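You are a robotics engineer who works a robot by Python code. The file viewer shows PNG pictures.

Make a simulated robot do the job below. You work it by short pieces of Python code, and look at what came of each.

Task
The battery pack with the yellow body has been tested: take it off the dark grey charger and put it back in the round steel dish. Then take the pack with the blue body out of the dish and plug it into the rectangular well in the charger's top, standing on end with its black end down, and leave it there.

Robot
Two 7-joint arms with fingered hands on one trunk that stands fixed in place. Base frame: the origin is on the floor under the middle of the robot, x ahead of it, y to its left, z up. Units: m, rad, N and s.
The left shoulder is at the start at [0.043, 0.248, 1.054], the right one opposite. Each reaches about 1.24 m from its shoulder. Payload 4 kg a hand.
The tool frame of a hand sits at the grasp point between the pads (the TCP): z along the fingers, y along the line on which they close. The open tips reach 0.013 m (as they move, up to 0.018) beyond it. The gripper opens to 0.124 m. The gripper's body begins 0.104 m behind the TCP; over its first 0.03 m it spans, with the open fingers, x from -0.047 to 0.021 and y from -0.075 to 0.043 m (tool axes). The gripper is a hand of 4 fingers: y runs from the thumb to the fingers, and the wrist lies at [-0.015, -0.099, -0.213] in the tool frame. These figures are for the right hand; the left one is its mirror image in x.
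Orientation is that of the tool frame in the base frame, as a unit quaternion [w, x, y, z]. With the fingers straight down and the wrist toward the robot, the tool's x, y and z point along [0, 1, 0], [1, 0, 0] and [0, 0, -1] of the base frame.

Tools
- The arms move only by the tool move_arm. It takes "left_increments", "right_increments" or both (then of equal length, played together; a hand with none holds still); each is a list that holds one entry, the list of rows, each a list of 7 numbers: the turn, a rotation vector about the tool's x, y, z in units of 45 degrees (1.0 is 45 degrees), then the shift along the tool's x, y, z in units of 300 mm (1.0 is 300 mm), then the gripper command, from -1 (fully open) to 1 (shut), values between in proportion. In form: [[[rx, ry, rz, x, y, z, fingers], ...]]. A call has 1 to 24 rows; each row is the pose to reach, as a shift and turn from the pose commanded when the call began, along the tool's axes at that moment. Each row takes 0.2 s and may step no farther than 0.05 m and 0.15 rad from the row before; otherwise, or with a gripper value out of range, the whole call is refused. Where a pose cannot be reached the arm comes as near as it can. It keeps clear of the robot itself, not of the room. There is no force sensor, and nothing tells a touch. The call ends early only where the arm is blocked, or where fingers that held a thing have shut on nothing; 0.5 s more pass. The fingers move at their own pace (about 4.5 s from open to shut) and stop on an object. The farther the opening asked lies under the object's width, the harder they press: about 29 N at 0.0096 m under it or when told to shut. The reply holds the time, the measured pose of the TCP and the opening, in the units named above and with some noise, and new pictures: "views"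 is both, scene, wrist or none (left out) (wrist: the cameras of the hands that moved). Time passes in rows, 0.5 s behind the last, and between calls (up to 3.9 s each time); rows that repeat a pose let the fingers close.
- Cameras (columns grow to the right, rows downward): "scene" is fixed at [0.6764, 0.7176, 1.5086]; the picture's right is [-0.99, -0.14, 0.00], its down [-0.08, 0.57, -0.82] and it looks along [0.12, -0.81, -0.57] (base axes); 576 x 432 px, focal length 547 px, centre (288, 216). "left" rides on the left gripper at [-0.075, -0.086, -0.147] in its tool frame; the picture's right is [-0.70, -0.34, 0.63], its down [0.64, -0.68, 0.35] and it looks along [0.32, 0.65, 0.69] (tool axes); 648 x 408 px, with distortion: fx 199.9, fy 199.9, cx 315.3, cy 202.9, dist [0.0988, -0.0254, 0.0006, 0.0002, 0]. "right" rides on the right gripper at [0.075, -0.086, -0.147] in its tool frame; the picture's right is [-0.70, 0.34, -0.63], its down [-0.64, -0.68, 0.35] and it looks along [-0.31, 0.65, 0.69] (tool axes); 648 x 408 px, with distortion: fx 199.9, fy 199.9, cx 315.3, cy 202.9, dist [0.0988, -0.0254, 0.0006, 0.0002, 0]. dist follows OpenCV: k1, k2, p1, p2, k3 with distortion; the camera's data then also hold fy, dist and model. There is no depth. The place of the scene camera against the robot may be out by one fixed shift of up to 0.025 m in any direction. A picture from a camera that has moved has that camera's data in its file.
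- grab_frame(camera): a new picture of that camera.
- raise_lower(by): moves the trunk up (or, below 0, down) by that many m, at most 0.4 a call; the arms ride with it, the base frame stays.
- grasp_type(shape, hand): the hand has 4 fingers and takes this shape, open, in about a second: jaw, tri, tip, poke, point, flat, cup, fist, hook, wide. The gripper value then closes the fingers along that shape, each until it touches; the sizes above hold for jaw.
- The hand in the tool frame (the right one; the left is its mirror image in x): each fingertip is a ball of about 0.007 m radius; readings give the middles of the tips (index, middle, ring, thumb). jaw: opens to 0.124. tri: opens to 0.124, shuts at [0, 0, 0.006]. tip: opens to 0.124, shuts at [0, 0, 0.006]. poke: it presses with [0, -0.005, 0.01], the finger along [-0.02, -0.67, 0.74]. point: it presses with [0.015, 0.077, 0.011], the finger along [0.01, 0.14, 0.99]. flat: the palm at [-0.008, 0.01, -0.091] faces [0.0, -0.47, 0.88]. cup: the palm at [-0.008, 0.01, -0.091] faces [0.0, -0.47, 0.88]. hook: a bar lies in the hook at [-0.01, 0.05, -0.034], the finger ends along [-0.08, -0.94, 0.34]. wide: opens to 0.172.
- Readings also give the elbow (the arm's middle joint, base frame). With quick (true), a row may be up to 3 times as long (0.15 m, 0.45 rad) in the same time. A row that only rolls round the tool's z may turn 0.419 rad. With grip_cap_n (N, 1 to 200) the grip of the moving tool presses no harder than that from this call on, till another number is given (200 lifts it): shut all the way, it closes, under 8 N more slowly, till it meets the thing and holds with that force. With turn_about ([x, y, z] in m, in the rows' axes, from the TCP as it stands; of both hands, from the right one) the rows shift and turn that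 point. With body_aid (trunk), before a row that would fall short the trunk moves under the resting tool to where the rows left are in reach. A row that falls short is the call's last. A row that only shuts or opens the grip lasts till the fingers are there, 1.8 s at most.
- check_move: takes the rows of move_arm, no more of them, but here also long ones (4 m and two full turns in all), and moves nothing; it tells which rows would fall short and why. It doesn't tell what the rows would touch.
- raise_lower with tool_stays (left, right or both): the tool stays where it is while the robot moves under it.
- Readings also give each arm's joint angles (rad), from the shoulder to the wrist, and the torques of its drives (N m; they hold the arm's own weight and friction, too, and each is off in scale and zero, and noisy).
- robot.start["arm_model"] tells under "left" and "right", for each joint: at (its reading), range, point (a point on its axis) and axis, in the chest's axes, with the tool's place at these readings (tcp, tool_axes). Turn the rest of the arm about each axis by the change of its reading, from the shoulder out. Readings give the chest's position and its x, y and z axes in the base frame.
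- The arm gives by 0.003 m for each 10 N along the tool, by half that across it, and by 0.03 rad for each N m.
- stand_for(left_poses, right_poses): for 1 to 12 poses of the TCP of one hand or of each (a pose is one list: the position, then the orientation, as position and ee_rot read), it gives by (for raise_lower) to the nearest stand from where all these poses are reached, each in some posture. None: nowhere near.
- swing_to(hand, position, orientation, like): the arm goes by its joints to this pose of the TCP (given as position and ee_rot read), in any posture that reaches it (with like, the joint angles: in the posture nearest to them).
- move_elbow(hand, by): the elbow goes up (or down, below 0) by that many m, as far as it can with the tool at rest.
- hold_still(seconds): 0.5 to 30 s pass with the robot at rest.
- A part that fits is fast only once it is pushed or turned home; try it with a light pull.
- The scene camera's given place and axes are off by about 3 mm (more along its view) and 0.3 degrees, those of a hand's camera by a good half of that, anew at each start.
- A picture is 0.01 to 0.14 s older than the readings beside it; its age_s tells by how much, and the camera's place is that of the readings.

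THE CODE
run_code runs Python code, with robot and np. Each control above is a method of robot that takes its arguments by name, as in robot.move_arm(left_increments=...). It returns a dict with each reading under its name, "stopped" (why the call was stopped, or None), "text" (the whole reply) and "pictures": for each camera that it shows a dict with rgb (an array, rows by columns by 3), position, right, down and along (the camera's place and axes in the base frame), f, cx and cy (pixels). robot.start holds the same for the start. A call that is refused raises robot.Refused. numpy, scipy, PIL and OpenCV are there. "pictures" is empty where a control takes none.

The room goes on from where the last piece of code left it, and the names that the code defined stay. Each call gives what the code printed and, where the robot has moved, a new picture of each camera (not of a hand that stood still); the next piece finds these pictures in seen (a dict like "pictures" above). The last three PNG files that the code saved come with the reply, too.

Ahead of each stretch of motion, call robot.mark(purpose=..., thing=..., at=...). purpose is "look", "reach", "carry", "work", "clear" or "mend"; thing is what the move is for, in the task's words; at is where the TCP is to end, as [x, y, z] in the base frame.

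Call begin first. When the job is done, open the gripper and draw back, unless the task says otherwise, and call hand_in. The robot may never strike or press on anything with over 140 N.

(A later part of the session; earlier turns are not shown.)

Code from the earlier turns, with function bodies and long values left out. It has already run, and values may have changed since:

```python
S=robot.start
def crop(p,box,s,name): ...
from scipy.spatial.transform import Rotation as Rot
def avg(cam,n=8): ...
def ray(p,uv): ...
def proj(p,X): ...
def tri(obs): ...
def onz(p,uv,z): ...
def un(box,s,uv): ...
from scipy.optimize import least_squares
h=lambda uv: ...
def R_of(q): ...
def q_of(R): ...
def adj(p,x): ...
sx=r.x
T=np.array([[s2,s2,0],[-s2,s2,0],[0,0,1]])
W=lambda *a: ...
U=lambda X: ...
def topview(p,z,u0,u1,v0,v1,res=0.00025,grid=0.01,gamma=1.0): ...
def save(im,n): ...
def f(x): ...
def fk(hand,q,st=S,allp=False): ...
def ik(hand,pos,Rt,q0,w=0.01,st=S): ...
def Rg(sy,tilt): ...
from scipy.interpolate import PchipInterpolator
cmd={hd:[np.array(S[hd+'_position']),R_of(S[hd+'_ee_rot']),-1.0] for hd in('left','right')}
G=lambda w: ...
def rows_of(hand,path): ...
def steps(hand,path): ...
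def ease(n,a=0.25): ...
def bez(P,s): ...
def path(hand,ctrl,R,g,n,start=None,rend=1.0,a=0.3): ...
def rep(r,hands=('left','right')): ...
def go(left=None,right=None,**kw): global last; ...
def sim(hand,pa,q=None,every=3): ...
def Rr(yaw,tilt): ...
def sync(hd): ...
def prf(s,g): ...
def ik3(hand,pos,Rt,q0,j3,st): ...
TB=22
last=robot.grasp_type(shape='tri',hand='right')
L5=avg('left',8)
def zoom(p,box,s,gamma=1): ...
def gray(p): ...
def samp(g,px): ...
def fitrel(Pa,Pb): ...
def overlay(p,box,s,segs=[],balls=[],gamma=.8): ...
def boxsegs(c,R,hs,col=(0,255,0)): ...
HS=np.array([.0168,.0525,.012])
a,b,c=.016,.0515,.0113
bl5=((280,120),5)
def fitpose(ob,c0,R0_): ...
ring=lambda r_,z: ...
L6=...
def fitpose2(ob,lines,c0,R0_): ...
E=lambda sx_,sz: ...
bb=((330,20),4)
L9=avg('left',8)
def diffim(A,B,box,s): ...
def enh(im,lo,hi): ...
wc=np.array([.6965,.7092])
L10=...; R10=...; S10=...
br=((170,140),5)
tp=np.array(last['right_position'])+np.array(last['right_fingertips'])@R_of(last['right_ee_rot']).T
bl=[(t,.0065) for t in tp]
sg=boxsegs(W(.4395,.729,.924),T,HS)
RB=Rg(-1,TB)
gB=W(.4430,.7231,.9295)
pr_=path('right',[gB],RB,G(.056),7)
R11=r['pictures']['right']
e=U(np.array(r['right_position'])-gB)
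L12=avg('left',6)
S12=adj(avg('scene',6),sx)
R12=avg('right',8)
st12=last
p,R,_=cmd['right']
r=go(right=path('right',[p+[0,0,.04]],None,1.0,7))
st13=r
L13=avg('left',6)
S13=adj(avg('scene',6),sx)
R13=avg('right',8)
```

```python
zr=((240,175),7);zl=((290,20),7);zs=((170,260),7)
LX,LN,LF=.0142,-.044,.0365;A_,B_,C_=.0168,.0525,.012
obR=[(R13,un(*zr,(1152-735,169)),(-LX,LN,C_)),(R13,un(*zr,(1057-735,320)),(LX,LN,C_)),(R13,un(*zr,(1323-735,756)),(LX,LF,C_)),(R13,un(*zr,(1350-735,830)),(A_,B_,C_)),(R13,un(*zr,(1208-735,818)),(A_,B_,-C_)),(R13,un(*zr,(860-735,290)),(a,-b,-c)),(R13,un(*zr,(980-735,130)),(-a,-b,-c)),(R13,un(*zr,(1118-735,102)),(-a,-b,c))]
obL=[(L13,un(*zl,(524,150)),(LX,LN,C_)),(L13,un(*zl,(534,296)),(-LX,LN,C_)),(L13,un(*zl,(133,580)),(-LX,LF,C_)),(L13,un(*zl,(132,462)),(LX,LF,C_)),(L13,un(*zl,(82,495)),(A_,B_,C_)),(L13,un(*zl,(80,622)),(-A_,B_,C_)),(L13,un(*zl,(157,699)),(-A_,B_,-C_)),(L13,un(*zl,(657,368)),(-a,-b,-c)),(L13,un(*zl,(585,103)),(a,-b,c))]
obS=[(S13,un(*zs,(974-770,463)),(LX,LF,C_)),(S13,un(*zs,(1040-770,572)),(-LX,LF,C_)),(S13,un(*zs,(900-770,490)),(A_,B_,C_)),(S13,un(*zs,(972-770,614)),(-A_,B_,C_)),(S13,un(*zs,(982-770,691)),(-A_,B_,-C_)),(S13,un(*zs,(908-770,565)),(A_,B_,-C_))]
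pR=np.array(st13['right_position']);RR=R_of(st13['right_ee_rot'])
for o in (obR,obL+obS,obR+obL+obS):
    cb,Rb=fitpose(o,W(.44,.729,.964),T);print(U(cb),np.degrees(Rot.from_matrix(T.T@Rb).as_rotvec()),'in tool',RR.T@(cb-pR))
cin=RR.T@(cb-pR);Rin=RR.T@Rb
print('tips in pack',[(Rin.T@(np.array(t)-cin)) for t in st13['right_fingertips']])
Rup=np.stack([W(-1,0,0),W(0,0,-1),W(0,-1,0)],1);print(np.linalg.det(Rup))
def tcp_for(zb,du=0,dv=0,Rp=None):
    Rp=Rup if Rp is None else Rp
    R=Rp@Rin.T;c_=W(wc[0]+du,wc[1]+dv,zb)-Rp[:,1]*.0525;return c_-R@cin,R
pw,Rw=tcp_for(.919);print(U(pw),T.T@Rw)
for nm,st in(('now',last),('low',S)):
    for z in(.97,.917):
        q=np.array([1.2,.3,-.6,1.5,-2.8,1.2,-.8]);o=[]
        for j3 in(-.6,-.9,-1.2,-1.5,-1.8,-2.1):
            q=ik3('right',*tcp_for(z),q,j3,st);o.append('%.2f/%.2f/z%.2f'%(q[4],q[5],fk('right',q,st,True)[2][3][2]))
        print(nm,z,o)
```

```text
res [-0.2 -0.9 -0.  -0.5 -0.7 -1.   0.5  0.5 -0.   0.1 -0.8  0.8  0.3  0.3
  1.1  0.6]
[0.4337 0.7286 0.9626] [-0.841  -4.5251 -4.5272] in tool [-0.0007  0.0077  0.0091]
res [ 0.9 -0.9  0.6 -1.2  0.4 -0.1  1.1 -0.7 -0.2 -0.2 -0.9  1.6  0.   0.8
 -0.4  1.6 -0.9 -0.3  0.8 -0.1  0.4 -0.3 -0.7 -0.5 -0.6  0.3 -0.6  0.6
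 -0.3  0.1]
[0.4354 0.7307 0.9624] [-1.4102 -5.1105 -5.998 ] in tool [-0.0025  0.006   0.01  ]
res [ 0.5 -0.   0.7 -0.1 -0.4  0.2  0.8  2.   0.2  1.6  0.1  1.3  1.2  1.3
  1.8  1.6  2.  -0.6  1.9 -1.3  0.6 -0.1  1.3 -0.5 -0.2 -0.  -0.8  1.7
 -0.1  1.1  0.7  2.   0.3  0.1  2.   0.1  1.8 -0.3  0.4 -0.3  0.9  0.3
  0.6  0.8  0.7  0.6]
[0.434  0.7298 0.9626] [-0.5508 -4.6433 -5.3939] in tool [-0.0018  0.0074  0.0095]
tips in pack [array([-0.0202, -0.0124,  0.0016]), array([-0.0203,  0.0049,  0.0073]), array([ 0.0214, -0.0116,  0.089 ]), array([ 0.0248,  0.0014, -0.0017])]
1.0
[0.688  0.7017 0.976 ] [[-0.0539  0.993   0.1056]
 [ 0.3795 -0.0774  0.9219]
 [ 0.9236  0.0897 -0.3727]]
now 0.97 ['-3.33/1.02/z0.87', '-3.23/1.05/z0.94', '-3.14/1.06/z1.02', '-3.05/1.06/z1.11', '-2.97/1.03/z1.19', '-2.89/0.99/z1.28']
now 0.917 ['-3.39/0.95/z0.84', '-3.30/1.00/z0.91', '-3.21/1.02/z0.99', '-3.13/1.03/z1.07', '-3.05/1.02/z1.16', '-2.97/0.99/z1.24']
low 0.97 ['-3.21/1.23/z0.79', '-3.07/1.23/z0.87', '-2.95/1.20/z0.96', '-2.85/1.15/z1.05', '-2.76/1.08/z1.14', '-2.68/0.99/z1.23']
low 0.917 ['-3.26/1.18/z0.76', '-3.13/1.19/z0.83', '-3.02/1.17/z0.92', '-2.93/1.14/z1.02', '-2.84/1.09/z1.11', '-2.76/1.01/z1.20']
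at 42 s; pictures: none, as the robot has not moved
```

```python
z9=((270,170),5)
o=[(L10,un(*z9,uv),m) for uv,m in [((426,75),(-A_,B_,C_)),((517,183),(A_,B_,C_)),((541,282),(A_,.0425,-C_)),((467,229),(a,.0425,c)),((386,120),(-a,.0425,c)),((98,574),(a,-b,c)),((181,598),(a,-b,-c))]]
pL=np.array(last['left_position']);RL=R_of(last['left_ee_rot'])
M=np.array([[0,-1,0],[-1,0,0],[0,0,-1.]])
c_,R_=fitpose(o,pL,RL@M);cinL=RL.T@(c_-pL);RinL=RL.T@R_;print(cinL,np.degrees(Rot.from_matrix(RinL@M.T).as_rotvec()))
sg=boxsegs(c_,R_,HS)+boxsegs(pL+RL@[0,.007,.008],RL@M,HS,(255,0,255))
save(np.hstack([overlay(L13,(270,170,420,310),5,sg),overlay(R12,(335,110,405,180),10,sg)]),'a.png')
save(np.hstack([topview(p,z,.355,.525,.645,.815,.00033) for p,z in ((L9,.9125),(R13,.9125),(R13,.938))]),'b.png')
sync('right');sync('left')
tilt2=PchipInterpolator([0,.35,1],[TB,48,52]);yaw2=PchipInterpolator([0,.3,1],[-180,-142,-30])
ctrlR=[cmd['right'][0],W(.45,.725,1.03),W(.55,.725,1.05),W(.655,.715,1.045)]
pc=[(bez(ctrlR,s),Rr(float(yaw2(s)),float(tilt2(s))),1.0) for s in ease(24,.17)]
pl=[tuple(cmd['left'])]*6+path('left',[W(.33,.74,.99),W(.433,.7295,.975)],Rr(5,0),1.0,18)
print(steps('right',pc),steps('left',pl))
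q=sim('right',pc,None,4)
print([ (round(U(p+R@cin)[0],3),round(min(s[0][2] for s in boxsegs(p+R@cin,R@Rin,HS)+boxsegs(p+R@cin,R@Rin,-HS)),3)) for p,R,g in pc[::3]])
print([round(U(a_[0]-b_[0])[0],3) for a_,b_ in zip(pc,pl)])
ck=robot.check_move(left_increments=[rows_of('left',pl)],right_increments=[rows_of('right',pc)]);print(ck['text'])
print(robot.stand_for(right_poses=[[*p,*q_of(R)] for p,R in (tcp_for(.97),tcp_for(.915))])['text'])
```

```text
res [-0.9  0.4 -0.2  0.3  0.7  0.3  0.4 -0.6  0.1 -0.1 -0.5 -0.1  0.3 -0.2]
[0.0005 0.0103 0.0073] [ 8.1474 -0.0088 -4.476 ]
(np.float64(0.015471713024523945), 0.1528621542457891) (np.float64(0.016042008263760673), 0.028436645720465538)
0 [0.441 0.725 0.971] [ 1.27  0.05 -0.96  1.09 -1.54  1.49  1.56] 0.0 el [0.53 0.2  1.04] wr [0.54 0.66 1.17]
4 [0.451 0.725 0.995] [ 1.26  0.1  -0.96  1.19 -1.56  1.48  1.23] 0.0 el [0.55 0.18 1.04] wr [0.54 0.63 1.19]
8 [0.48  0.724 1.019] [ 1.32  0.14 -1.02  1.24 -1.64  1.52  0.8 ] 0.0 el [0.57 0.16 1.07] wr [0.54 0.62 1.22]
12 [0.524 0.723 1.035] [ 1.43  0.17 -1.15  1.23 -1.77  1.6   0.4 ] 0.0 el [0.59 0.16 1.12] wr [0.54 0.62 1.25]
16 [0.579 0.721 1.044] [ 1.51  0.23 -1.3   1.27 -1.96  1.55 -0.  ] 0.0 el [0.61 0.14 1.16] wr [0.54 0.61 1.25]
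20 [0.639 0.716 1.046] [ 1.57  0.32 -1.47  1.35 -2.22  1.36 -0.37] 0.0 el [0.63 0.11 1.18] wr [0.55 0.58 1.22]
23 [0.655 0.715 1.045] [ 1.58  0.34 -1.51  1.37 -2.29  1.29 -0.46] 0.0 el [0.64 0.09 1.19] wr [0.56 0.57 1.21]
[(np.float64(0.434), np.float64(0.95)), (np.float64(0.439), np.float64(0.956)), (np.float64(0.456), np.float64(0.966)), (np.float64(0.484), np.float64(0.982)), (np.float64(0.521), np.float64(1.003)), (np.float64(0.564), np.float64(0.997)), (np.float64(0.612), np.float64(0.987)), (np.float64(0.655), np.float64(0.981))]
[np.float64(0.207), np.float64(0.207), np.float64(0.209), np.float64(0.212), np.float64(0.216), np.float64(0.222), np.float64(0.228), np.float64(0.233), np.float64(0.235), np.float64(0.234), np.float64(0.231), np.float64(0.227), np.float64(0.223), np.float64(0.22), np.float64(0.218), np.float64(0.216), np.float64(0.214), np.float64(0.213), np.float64(0.212), np.float64(0.213), np.float64(0.216), np.float64(0.22), np.float64(0.222), np.float64(0.222)]
every row is in reach
left fingertips at the last pose, as now bent (base frame): [[0.838, 0.184, 0.97], [0.849, 0.197, 0.97], [0.832, 0.231, 1.056], [0.808, 0.219, 0.968]]
right fingertips at the last pose, as now bent (base frame): [[0.989, 0.021, 1.035], [0.976, 0.022, 1.023], [0.904, 0.002, 1.078], [0.966, 0.062, 1.045]]
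by: 0.0
at 42 s; pictures: scene, a.png, b.png
```

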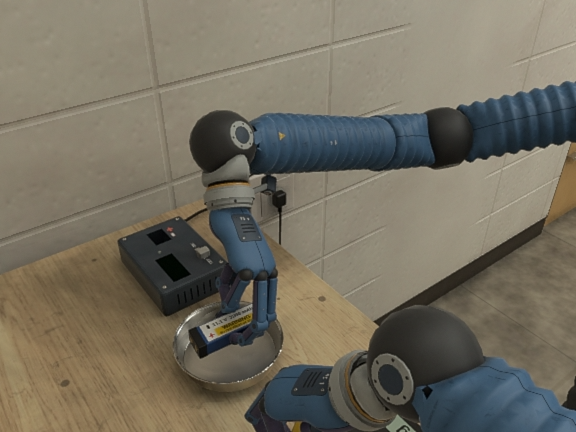

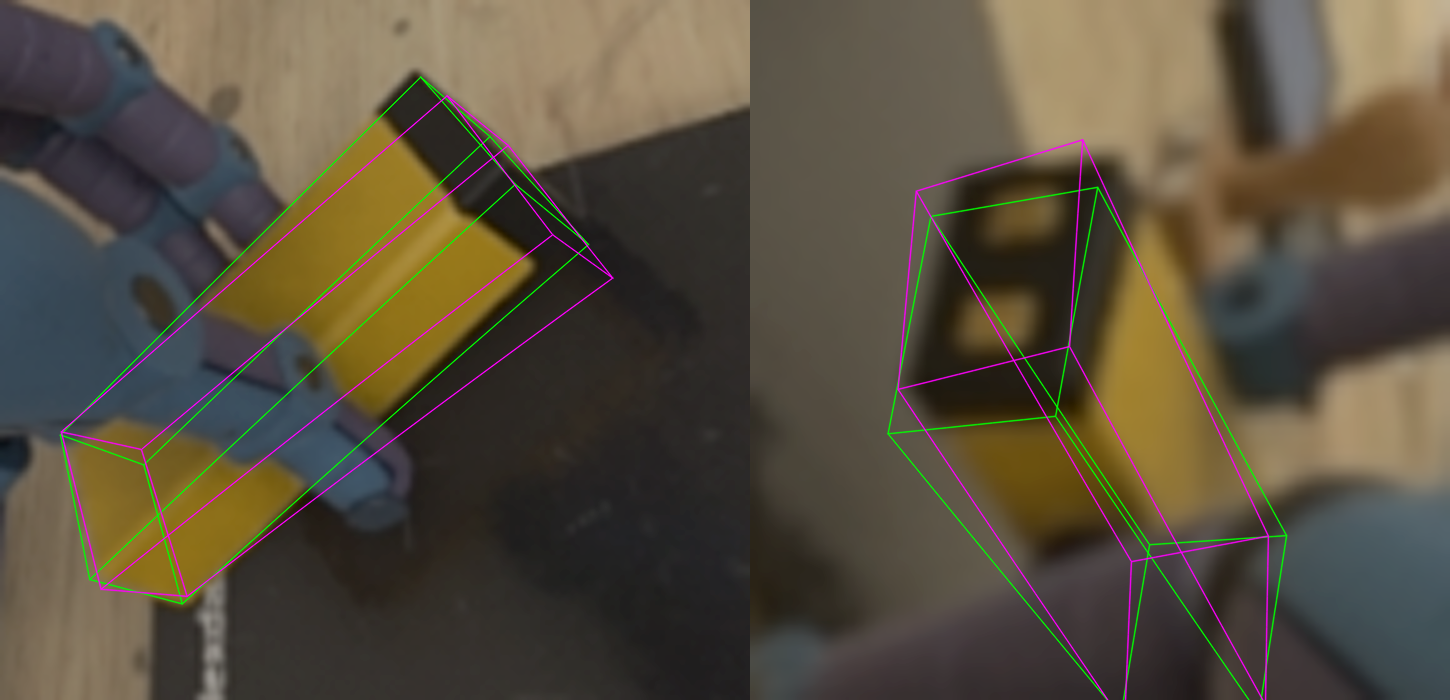

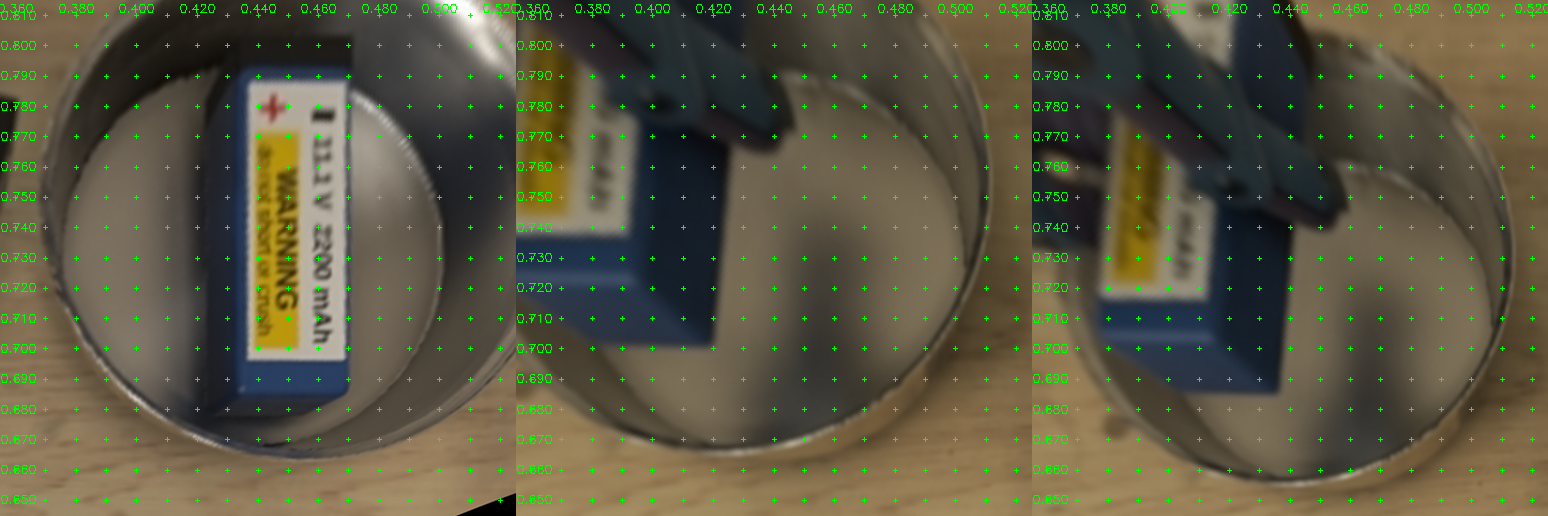

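```python
print(st12['left_fingertips'],st13['left_fingertips'],st12['left_finger_gap'],st13['left_finger_gap'])
save(np.hstack([diffim(L10,L12,(270,170,400,300),6),diffim(L12,L13,(270,170,400,300),6)]),'a.png')
save(np.hstack([zoom(R10,(320,125,390,185),7),zoom(R12,(340,110,410,170),7),zoom(R13,(318,118,388,178),7)]),'b.png')
```

```text
[[-0.0088, 0.0303, 0.006], [0.0077, 0.0287, 0.0074], [0.0245, -0.006, -0.0797], [-0.0005, -0.0158, 0.0079]] [[-0.0075, 0.0302, 0.0059], [0.0098, 0.0287, 0.006], [0.0245, -0.006, -0.0797], [-0.0005, -0.0158, 0.0079]] 0.0313 0.0316
at 42 s; pictures: a.png, b.png
```

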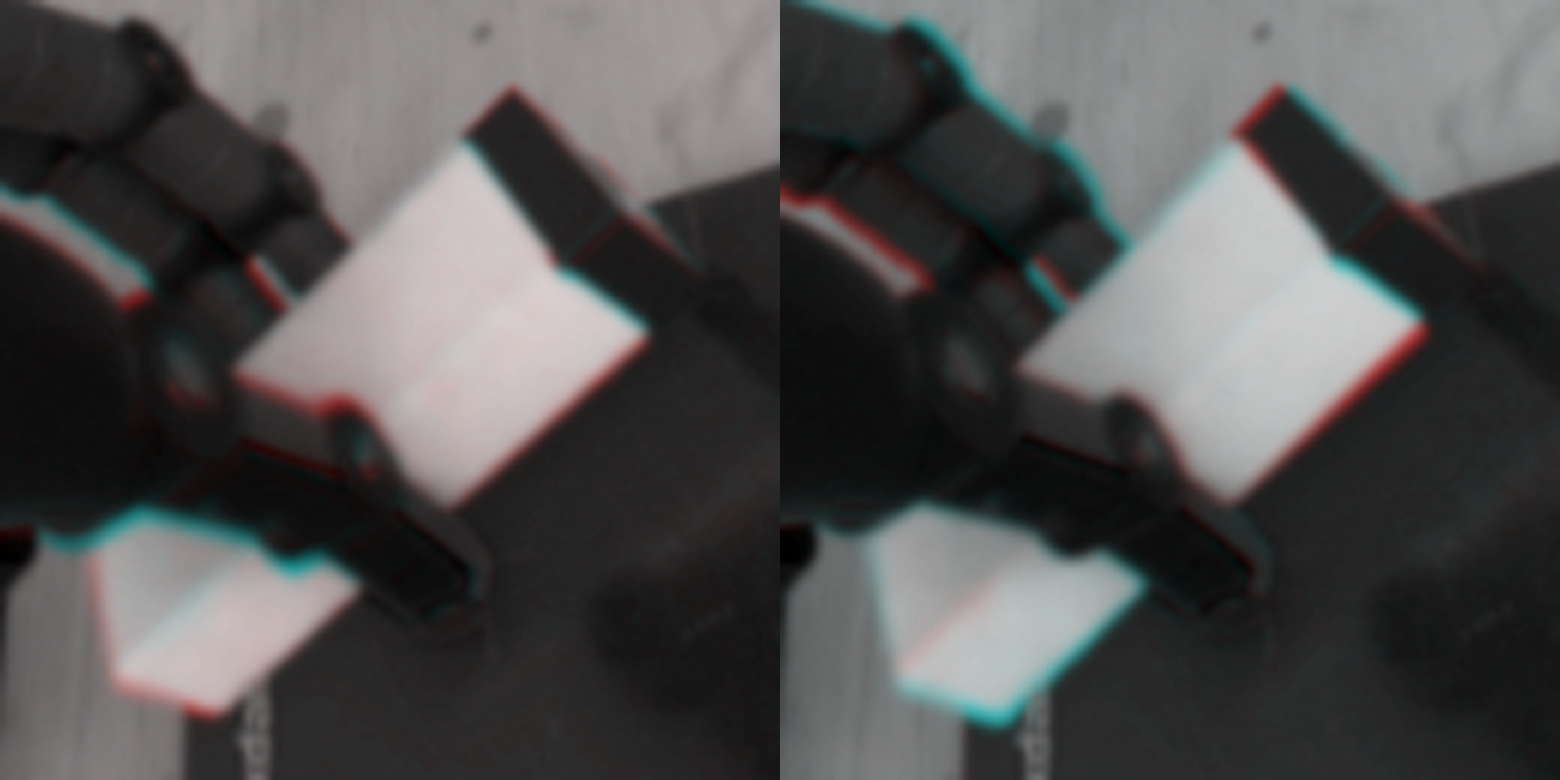

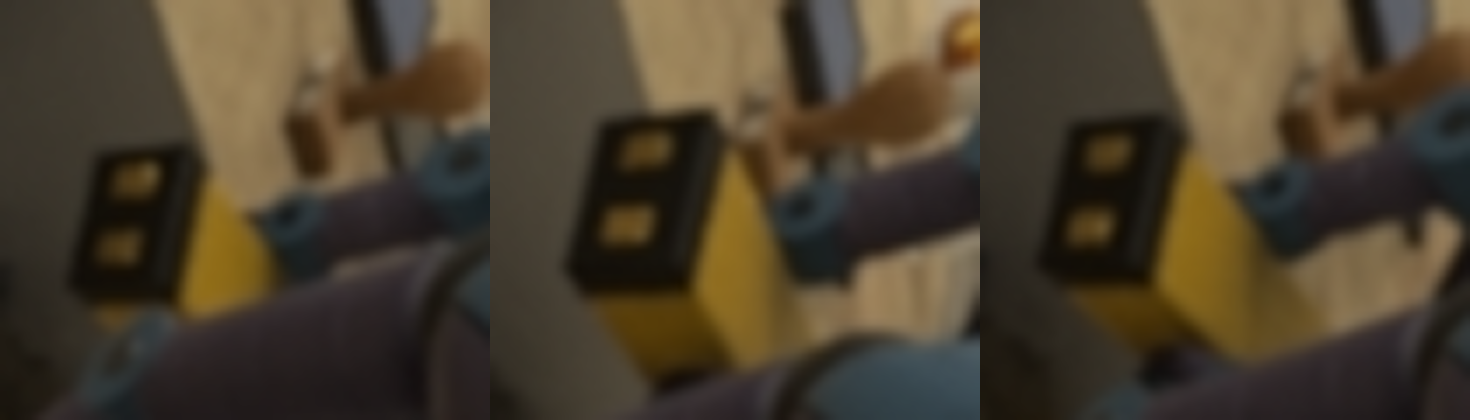

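```python
yaw2=PchipInterpolator([0,.3,1],[-180,-142,-35])
pc=[(bez(ctrlR,s),Rr(float(yaw2(s)),float(tilt2(s))),1.0) for s in ease(24,.17)]
cinL=np.array([0,.009,.0075])
RLd=Rr(5,0)@Rot.from_rotvec(np.radians([-6,0,0])).as_matrix()
dc=np.array([.4395,.7295])
pLd=W(*dc,.9245)-RLd@cinL
pl=[tuple(cmd['left'])]*6+path('left',[W(.32,.74,.99),pLd+[0,0,.065],pLd+[0,0,.035]],RLd,1.0,18)
print(steps('right',pc),steps('left',pl),U(pLd),T.T@RLd@RinL)
print([U(p).round(3) for p,_,_ in pl[8::2]])
robot.mark(purpose='carry',thing='battery pack with the yellow body',at=pLd.tolist())
r=go(left=pl,right=pc);st14=r
L14=avg('left',6);S14=adj(avg('scene',6),sx);R14=avg('right',8)
save(np.hstack([zoom(R13,(240,175,345,305),7,.8),zoom(R14,(240,175,345,305),7,.8)]),'a.png')
save(zoom(L14,(250,150,450,340),5),'b.png')
```

```text
(np.float64(0.015471713024523945), 0.14382669447571594) (np.float64(0.016490624181558715), 0.02965437428487273) [0.4298 0.7287 0.931 ] [[-0.9857  0.1645  0.0367]
 [-0.1643 -0.9864  0.0089]
 [ 0.0376  0.0028  0.9993]]
[array([0.245, 0.752, 0.963]), array([0.271, 0.748, 0.97 ]), array([0.302, 0.744, 0.978]), array([0.335, 0.74 , 0.983]), array([0.367, 0.736, 0.986]), array([0.4  , 0.732, 0.984]), array([0.425, 0.729, 0.975]), array([0.43 , 0.729, 0.967])]
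t 47.5 stopped None chest [-0.0146, 0.003, 1.1978]
left uvz [0.4283 0.7302 0.9669] err [-0.0015  0.0016  0.0009] rot err [-0.0011  0.0034 -0.0001] gap 0.0295 elbow [-0.173  0.701  1.117]
  tips [[-0.0082, 0.0301, 0.0068], [0.0072, 0.0291, 0.0065], [0.0245, -0.006, -0.0797], [-0.0005, -0.0168, 0.0073]] 
  q [1.347, 0.86, -1.255, 1.709, 1.321, -0.96, 0.133] tau [46.61, 4.74, 21.17, 4.55, -0.37, 0.94, -0.02]
right uvz [0.6567 0.7151 1.0449] err [ 0.0017  0.0001 -0.0001] rot err [0.0064 0.0015 0.0047] gap 0.035 elbow [0.644 0.093 1.182]
  tips [[0.0078, 0.0288, 0.0065], [-0.0102, 0.0277, 0.0068], [-0.0237, -0.0059, -0.0791], [0.0, -0.0166, 0.0095]] 
  q [1.573, 0.344, -1.482, 1.375, -2.26, 1.325, -0.414] tau [73.44, -3.24, 12.09, 7.15, -0.73, -0.23, 0.1]
at 47 s; pictures: scene, right, left, a.png, b.png
```

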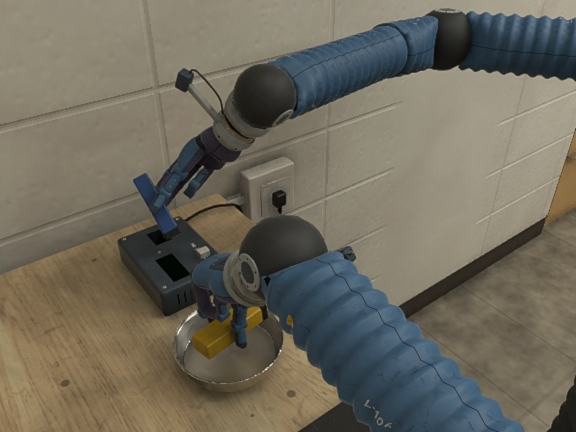

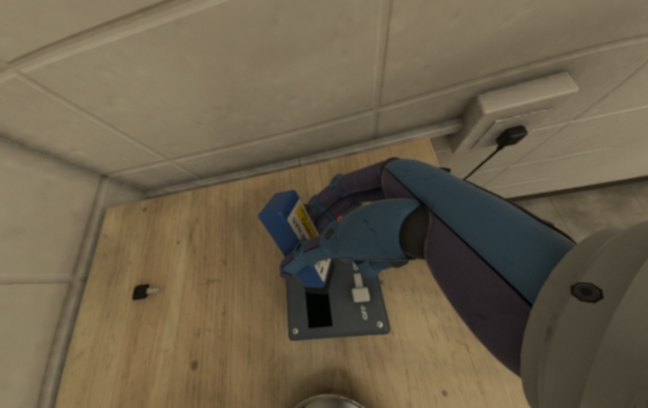

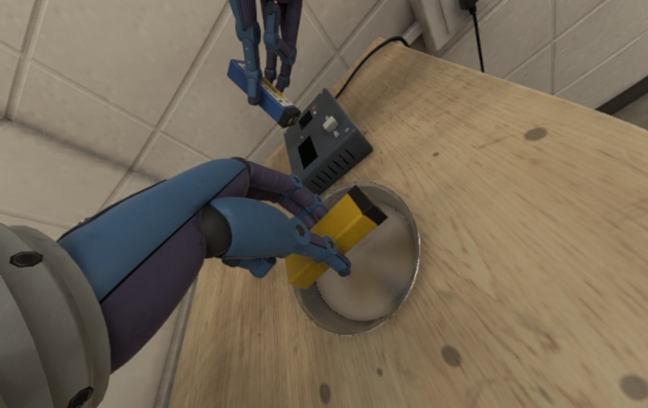

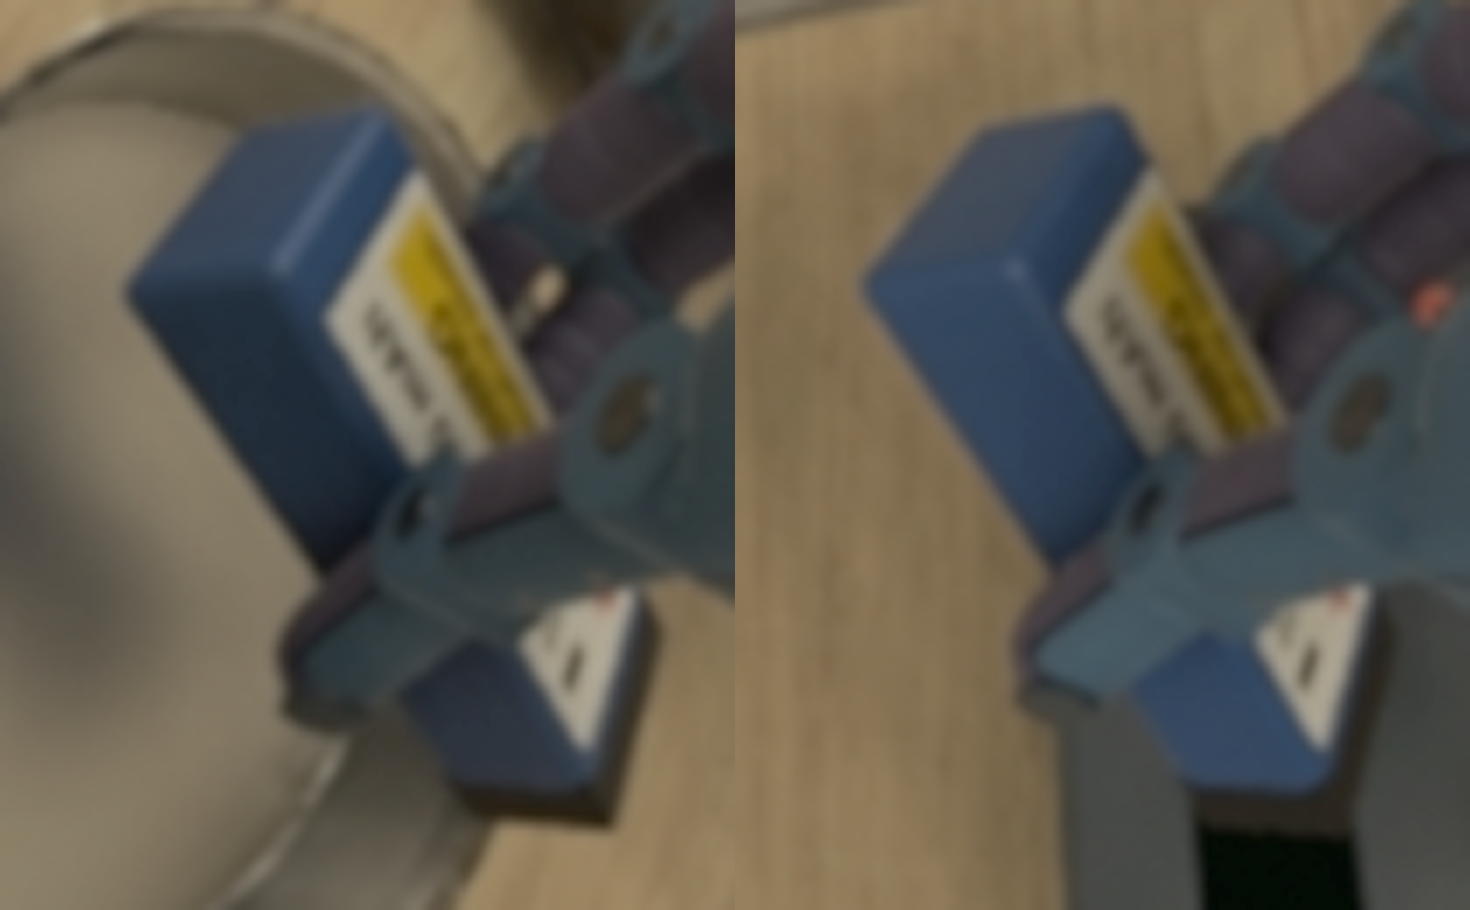

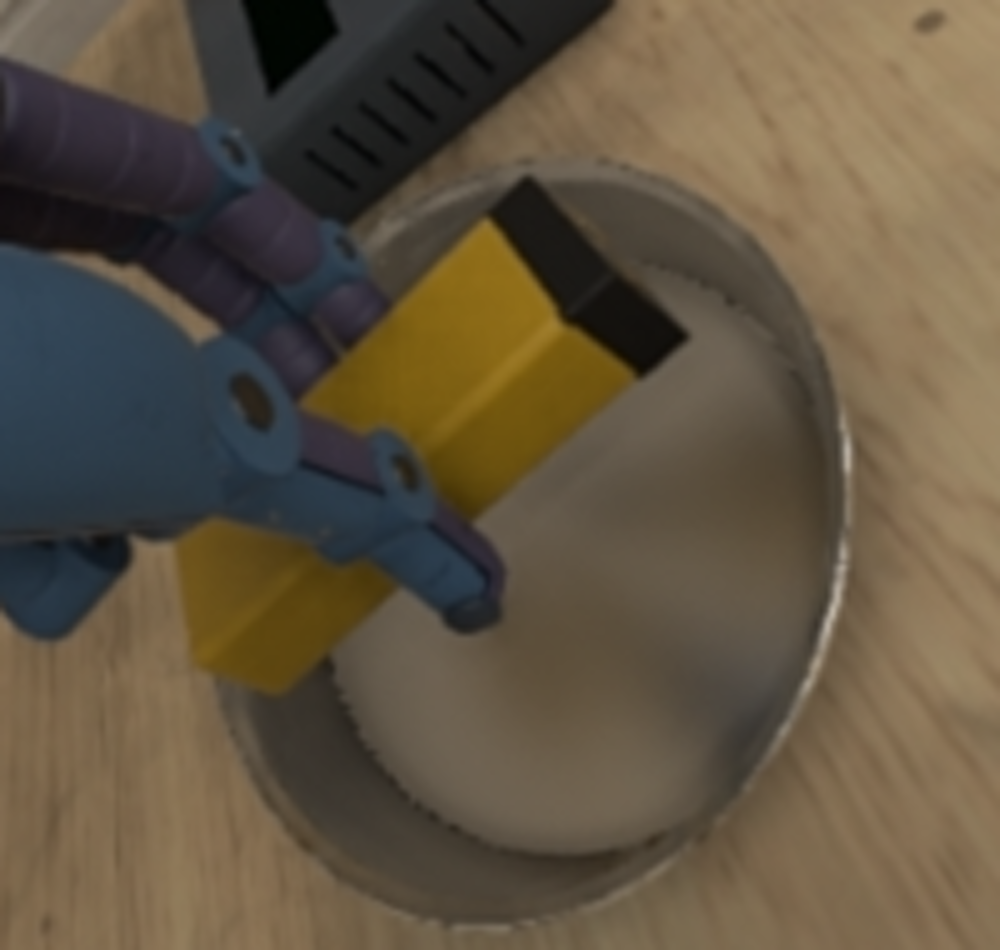

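```python
z14=((250,150),5)
o=[(L14,un(*z14,uv),m) for uv,m in [((527,173),(-A_,B_,C_)),((616,274),(A_,B_,C_)),((690,336),(A_,B_,-C_)),((641,378),(A_,.0425,-C_)),((564,320),(a,.0425,c)),((486,218),(-a,.0425,c)),((195,666),(a,-b,c)),((281,696),(a,-b,-c))]]
pL=np.array(last['left_position']);RL=R_of(last['left_ee_rot'])
c_,R_=fitpose(o,pL,RL@M);print(U(c_),T.T@R_,RL.T@(c_-pL))
fl=np.array([U(onz(L14,un(*z14,q),.9125)) for q in [(335,680),(400,785),(480,835),(570,855),(680,828),(800,380),(735,300),(640,260)]])
print(least_squares(lambda x:np.hypot(*(fl[:,:2]-x[:2]).T)-x[2],[.44,.73,.06]).x)
save(overlay(S14,(165,270,300,400),7,boxsegs(c_,R_,HS)),'a.png')
sync('right')
p1,R1_=tcp_for(.962)
t1=path('right',[p1+[0,0,.02],p1],R1_,1.0,10)+[(*tcp_for(z),1.0) for z in(.945,.93,.915)]
print(robot.check_move(right_increments=[rows_of('right',t1)])['text'])
def stz(z):
    pit=np.interp(z,[.85,1.058,1.198],[.36,.168,.042]);return {'chest position':[np.interp(z,[.85,1.058,1.198],[.05,.0104,-.015]),.002,z],'chest axes':Rot.from_rotvec([0,pit,0]).as_matrix().T}
for zc in(1.198,1.1,1.04,.98):
    st=stz(zc);q=np.array([1.2,.3,-.6,1.5,-2.8,1.2,-.8]);o=[]
    for j3 in(-.9,-1.2,-1.5,-1.8,-2.1,-2.4):
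        q=ik3('right',*tcp_for(.917),q,j3,st);o.append('%.2f/z%.2f'%(q[4],fk('right',q,st,True)[2][3][2]))
    print(zc,o)
```

```text
res [-0.9  0.2 -0.5  0.2 -0.2  0.7  0.7  0.   0.6 -0.6  0.3 -0.3 -0.2  0.1
  0.1 -0.3]
[0.4399 0.7296 0.9599] [[-0.9824  0.1691  0.0795]
 [-0.169  -0.9856  0.0071]
 [ 0.0795 -0.0064  0.9968]] [-0.0016  0.0107  0.0081]
[0.4397 0.7306 0.0628]
every row is in reach
right fingertips at the last pose, as now bent (base frame): [[1.006, -0.006, 0.979], [1.001, -0.01, 0.963], [0.914, -0.038, 0.978], [0.977, 0.028, 0.967]]
1.198 ['-3.30/z0.91', '-3.22/z0.99', '-3.13/z1.07', '-3.05/z1.16', '-2.97/z1.24', '-2.89/z1.32']
1.1 ['-3.18/z0.85', '-3.08/z0.94', '-2.99/z1.03', '-2.90/z1.12', '-2.83/z1.21', '-2.76/z1.30']
1.04 ['-3.11/z0.83', '-3.00/z0.92', '-2.90/z1.01', '-2.81/z1.10', '-2.74/z1.19', '-2.68/z1.28']
0.98 ['-3.04/z0.80', '-2.91/z0.90', '-2.81/z0.99', '-2.72/z1.08', '-2.64/z1.17', '-2.58/z1.26']
at 47 s; pictures: scene, a.png
```

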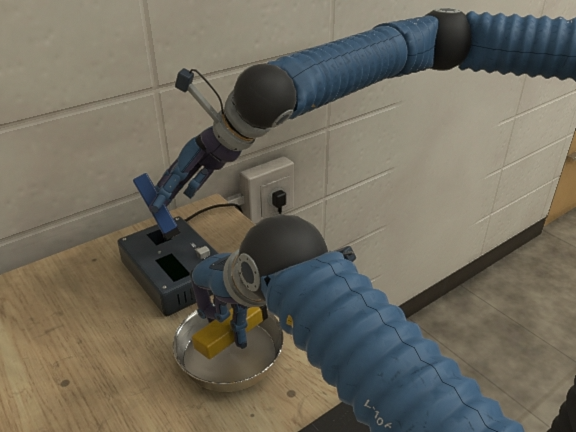

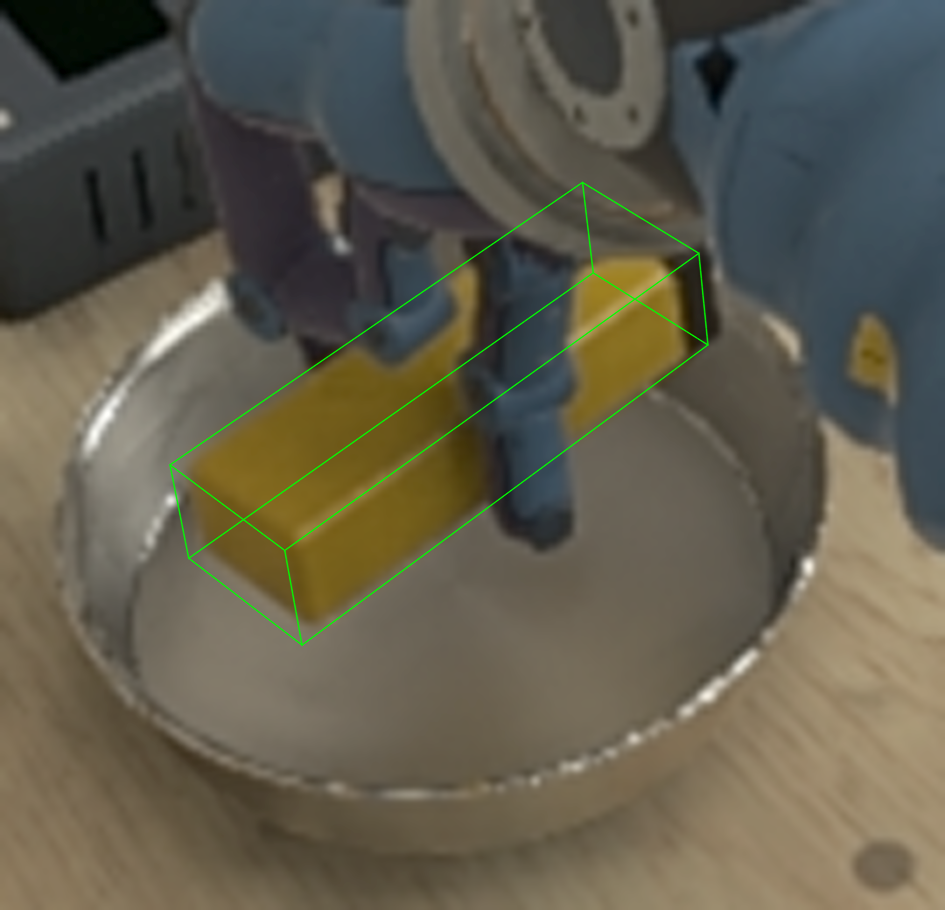

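```python
p,R,_=cmd['left']
pd=p+W(0,.0012,-.0365)
pl=path('left',[pd],None,1.0,6)
r=go(left=pl)
pclear=W(.41,.715,1.06)
robot.mark(purpose='clear',thing='battery pack with the yellow body',at=pclear.tolist())
r=go(left=[(pd,R,G(.062))],views='both')
L15=r['pictures']['left'];save(np.hstack([zoom(L15,(250,150,450,340),4),zoom(r['pictures']['scene'],(160,260,310,412),5)]),'a.png')
if r['left_finger_gap']>.052:
    r=go(left=path('left',[pd+[0,0,.07],pclear],Rg(1,0),G(.062),8))
```

```text
t 48.9 stopped None chest [-0.0146, 0.0029, 1.1978]
left uvz [0.4286 0.7292 0.9292] err [-0.0012 -0.0007 -0.0003] rot err [-0.0011  0.0034 -0.0001] gap 0.0301 elbow [-0.175  0.697  1.1  ]
  tips [[-0.0079, 0.0296, 0.0079], [0.0105, 0.0279, 0.0056], [0.0245, -0.006, -0.0797], [-0.0005, -0.0168, 0.0073]] 
  q [1.302, 0.857, -1.262, 1.698, 1.29, -0.922, 0.126] tau [45.51, 6.06, 20.47, 5.33, -0.4, 0.88, -0.02]
t 50.7 stopped None chest [-0.0146, 0.0026, 1.1978]
left uvz [0.43   0.7291 0.9311] err [ 0.0002 -0.0008  0.0016] rot err [ 0.0001  0.0009 -0.    ] gap 0.0672 elbow [-0.175  0.697  1.1  ]
  tips [[-0.0084, 0.0373, 0.0051], [0.0094, 0.0384, 0.0047], [0.0235, -0.0108, -0.0675], [-0.0001, -0.0432, 0.0048]] 
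  q [1.302, 0.857, -1.262, 1.698, 1.292, -0.92, 0.126] tau [42.91, 7.69, 19.14, 5.21, -0.42, 0.29, -0.08]
t 52.8 stopped None chest [-0.0147, 0.0029, 1.1982]
left uvz [0.4082 0.7144 1.0611] err [-0.0018 -0.0006  0.0011] rot err [ 0.0011 -0.0026 -0.004 ] gap 0.0614 elbow [-0.161  0.709  1.163]
  tips [[-0.0084, 0.0373, 0.0051], [0.0094, 0.0384, 0.0047], [0.0235, -0.0108, -0.0675], [0.0003, -0.0385, 0.0055]] 
  q [1.478, 0.846, -1.23, 1.702, 1.482, -1.173, 0.045] tau [44.72, 1.81, 19.54, 3.03, -0.36, 0.63, 0.02]
at 53 s; pictures: scene, right, left, a.png
```

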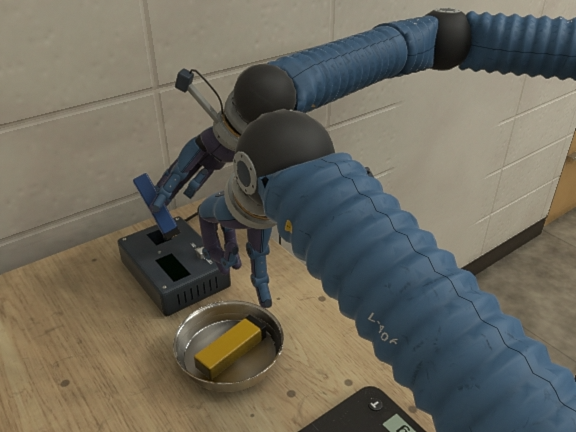

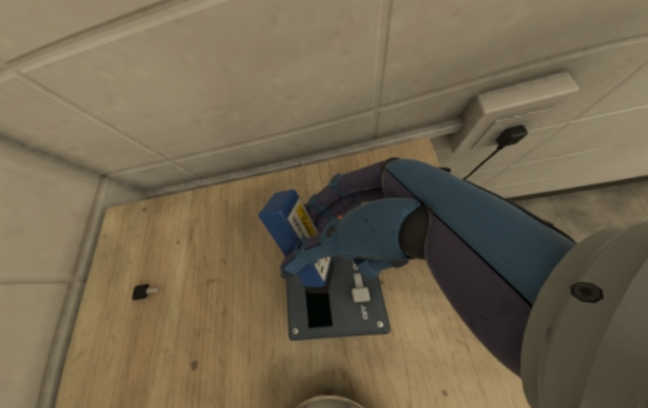

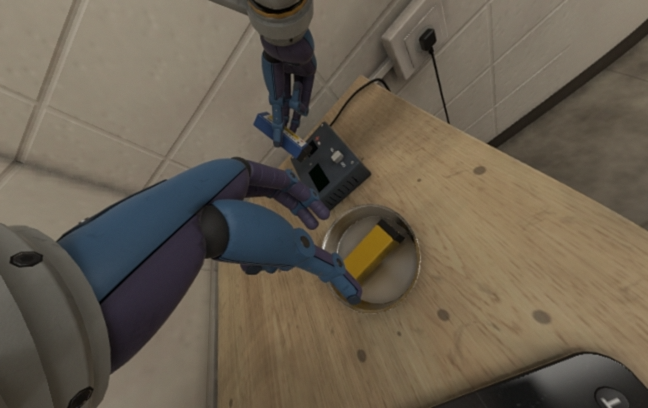

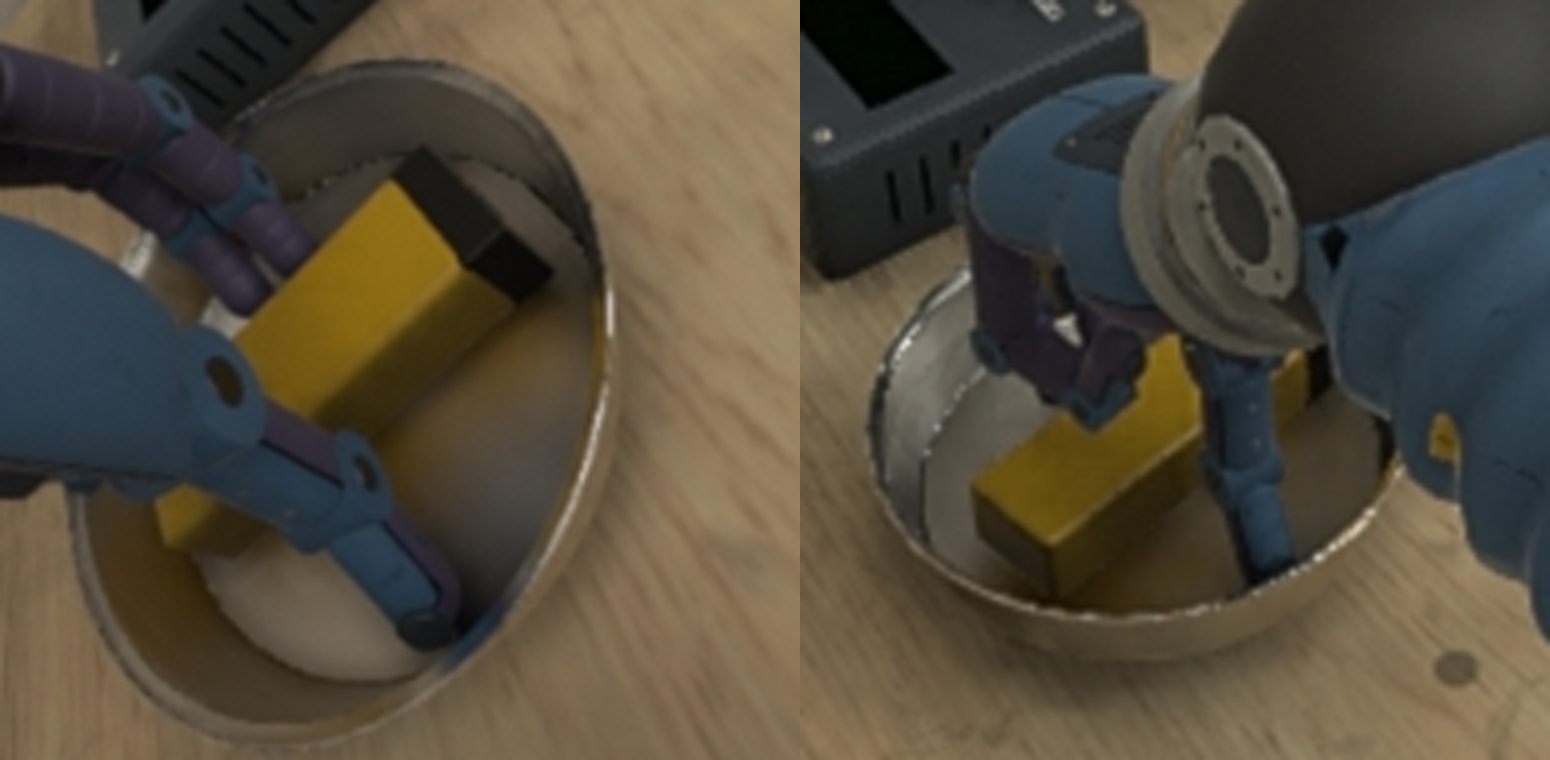

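```python
R15=avg('right',6);print(last['right_fingertips'],last['right_finger_gap'])
p1,R1_=tcp_for(.964)
robot.mark(purpose='carry',thing='pack with the blue body',at=p1.tolist())
last=robot.raise_lower(by=-0.15,tool_stays='both');rep(last);sync('right');sync('left')
t1=path('right',[p1+[0,0,.02],p1],R1_,1.0,9);print(steps('right',t1))
ck=robot.check_move(right_increments=[rows_of('right',t1+[(*tcp_for(z),1.0) for z in(.945,.93,.915)])]);print(ck['text'])
if ck['text'].startswith('every') and not last['stopped']:
    r=go(right=t1);st16=r
L16=avg('left',8);S16=adj(avg('scene',8),sx);R16=avg('right',8)
save(np.hstack([zoom(R15,(240,175,345,305),7,.8),zoom(R16,(240,175,345,305),7,.8)]),'a.png')
save(np.hstack([zoom(L16,(245,95,355,205),7,.7),zoom(S16,(110,160,220,270),7,.7)]),'b.png')
save(zoom(R16,(270,230,410,350),8,.6),'c.png')
```

```text
[[0.0093, 0.0301, 0.0063], [-0.0097, 0.0289, 0.007], [-0.0237, -0.0059, -0.0791], [-0.0007, -0.0175, 0.0083]] 0.0306
t 55.8 stopped None chest [0.0127, 0.0017, 1.0488]
left uvz [0.408  0.7136 1.0615] err [-0.002  -0.0014  0.0015] rot err [ 0.0003 -0.0045 -0.004 ] gap 0.0614 elbow [-0.126  0.73   1.068]
  tips [[-0.0084, 0.0373, 0.0051], [0.0094, 0.0384, 0.0047], [0.0235, -0.0108, -0.0675], [0.0003, -0.0385, 0.0055]] 
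  q [1.761, 0.815, -1.114, 1.682, 1.573, -1.386, 0.086] tau [44.19, -0.79, 18.05, 1.82, -0.44, 0.73, -0.04]
right uvz [0.6556 0.7138 1.0457] err [-0.0011 -0.0013  0.0008] rot err [ 0.0014 -0.0003 -0.0024] gap 0.0337 elbow [0.661 0.11  1.094]
  tips [[0.0089, 0.0284, 0.0061], [-0.0084, 0.0284, 0.0064], [-0.0237, -0.0059, -0.0791], [0.0002, -0.017, 0.009]] 
  q [1.833, 0.342, -1.353, 1.405, -2.169, 1.504, -0.487] tau [72.01, -3.03, 11.54, 5.95, -0.92, -0.44, 0.12]
(np.float64(0.007400292569445778), 0.11282085171445606)
every row is in reach
right fingertips at the last pose, as now bent (base frame): [[1.008, -0.005, 0.979], [1.004, -0.01, 0.963], [0.916, -0.038, 0.977], [0.979, 0.029, 0.966]]
t 58.0 stopped None chest [0.0127, 0.0012, 1.0488]
right uvz [0.6885 0.7025 1.0197] err [ 0.0005  0.0008 -0.0013] rot err [-0.0015 -0.0031 -0.0009] gap 0.034 elbow [0.695 0.041 1.061]
  tips [[0.0089, 0.0284, 0.0061], [-0.0084, 0.0284, 0.0064], [-0.0237, -0.0059, -0.0791], [0.0002, -0.017, 0.009]] 
  q [1.78, 0.497, -1.541, 1.635, -2.826, 1.159, -0.469] tau [68.97, -2.95, 12.94, 5.91, -0.74, -0.12, 0.04]
at 58 s; pictures: scene, right, a.png, b.png, c.png
```

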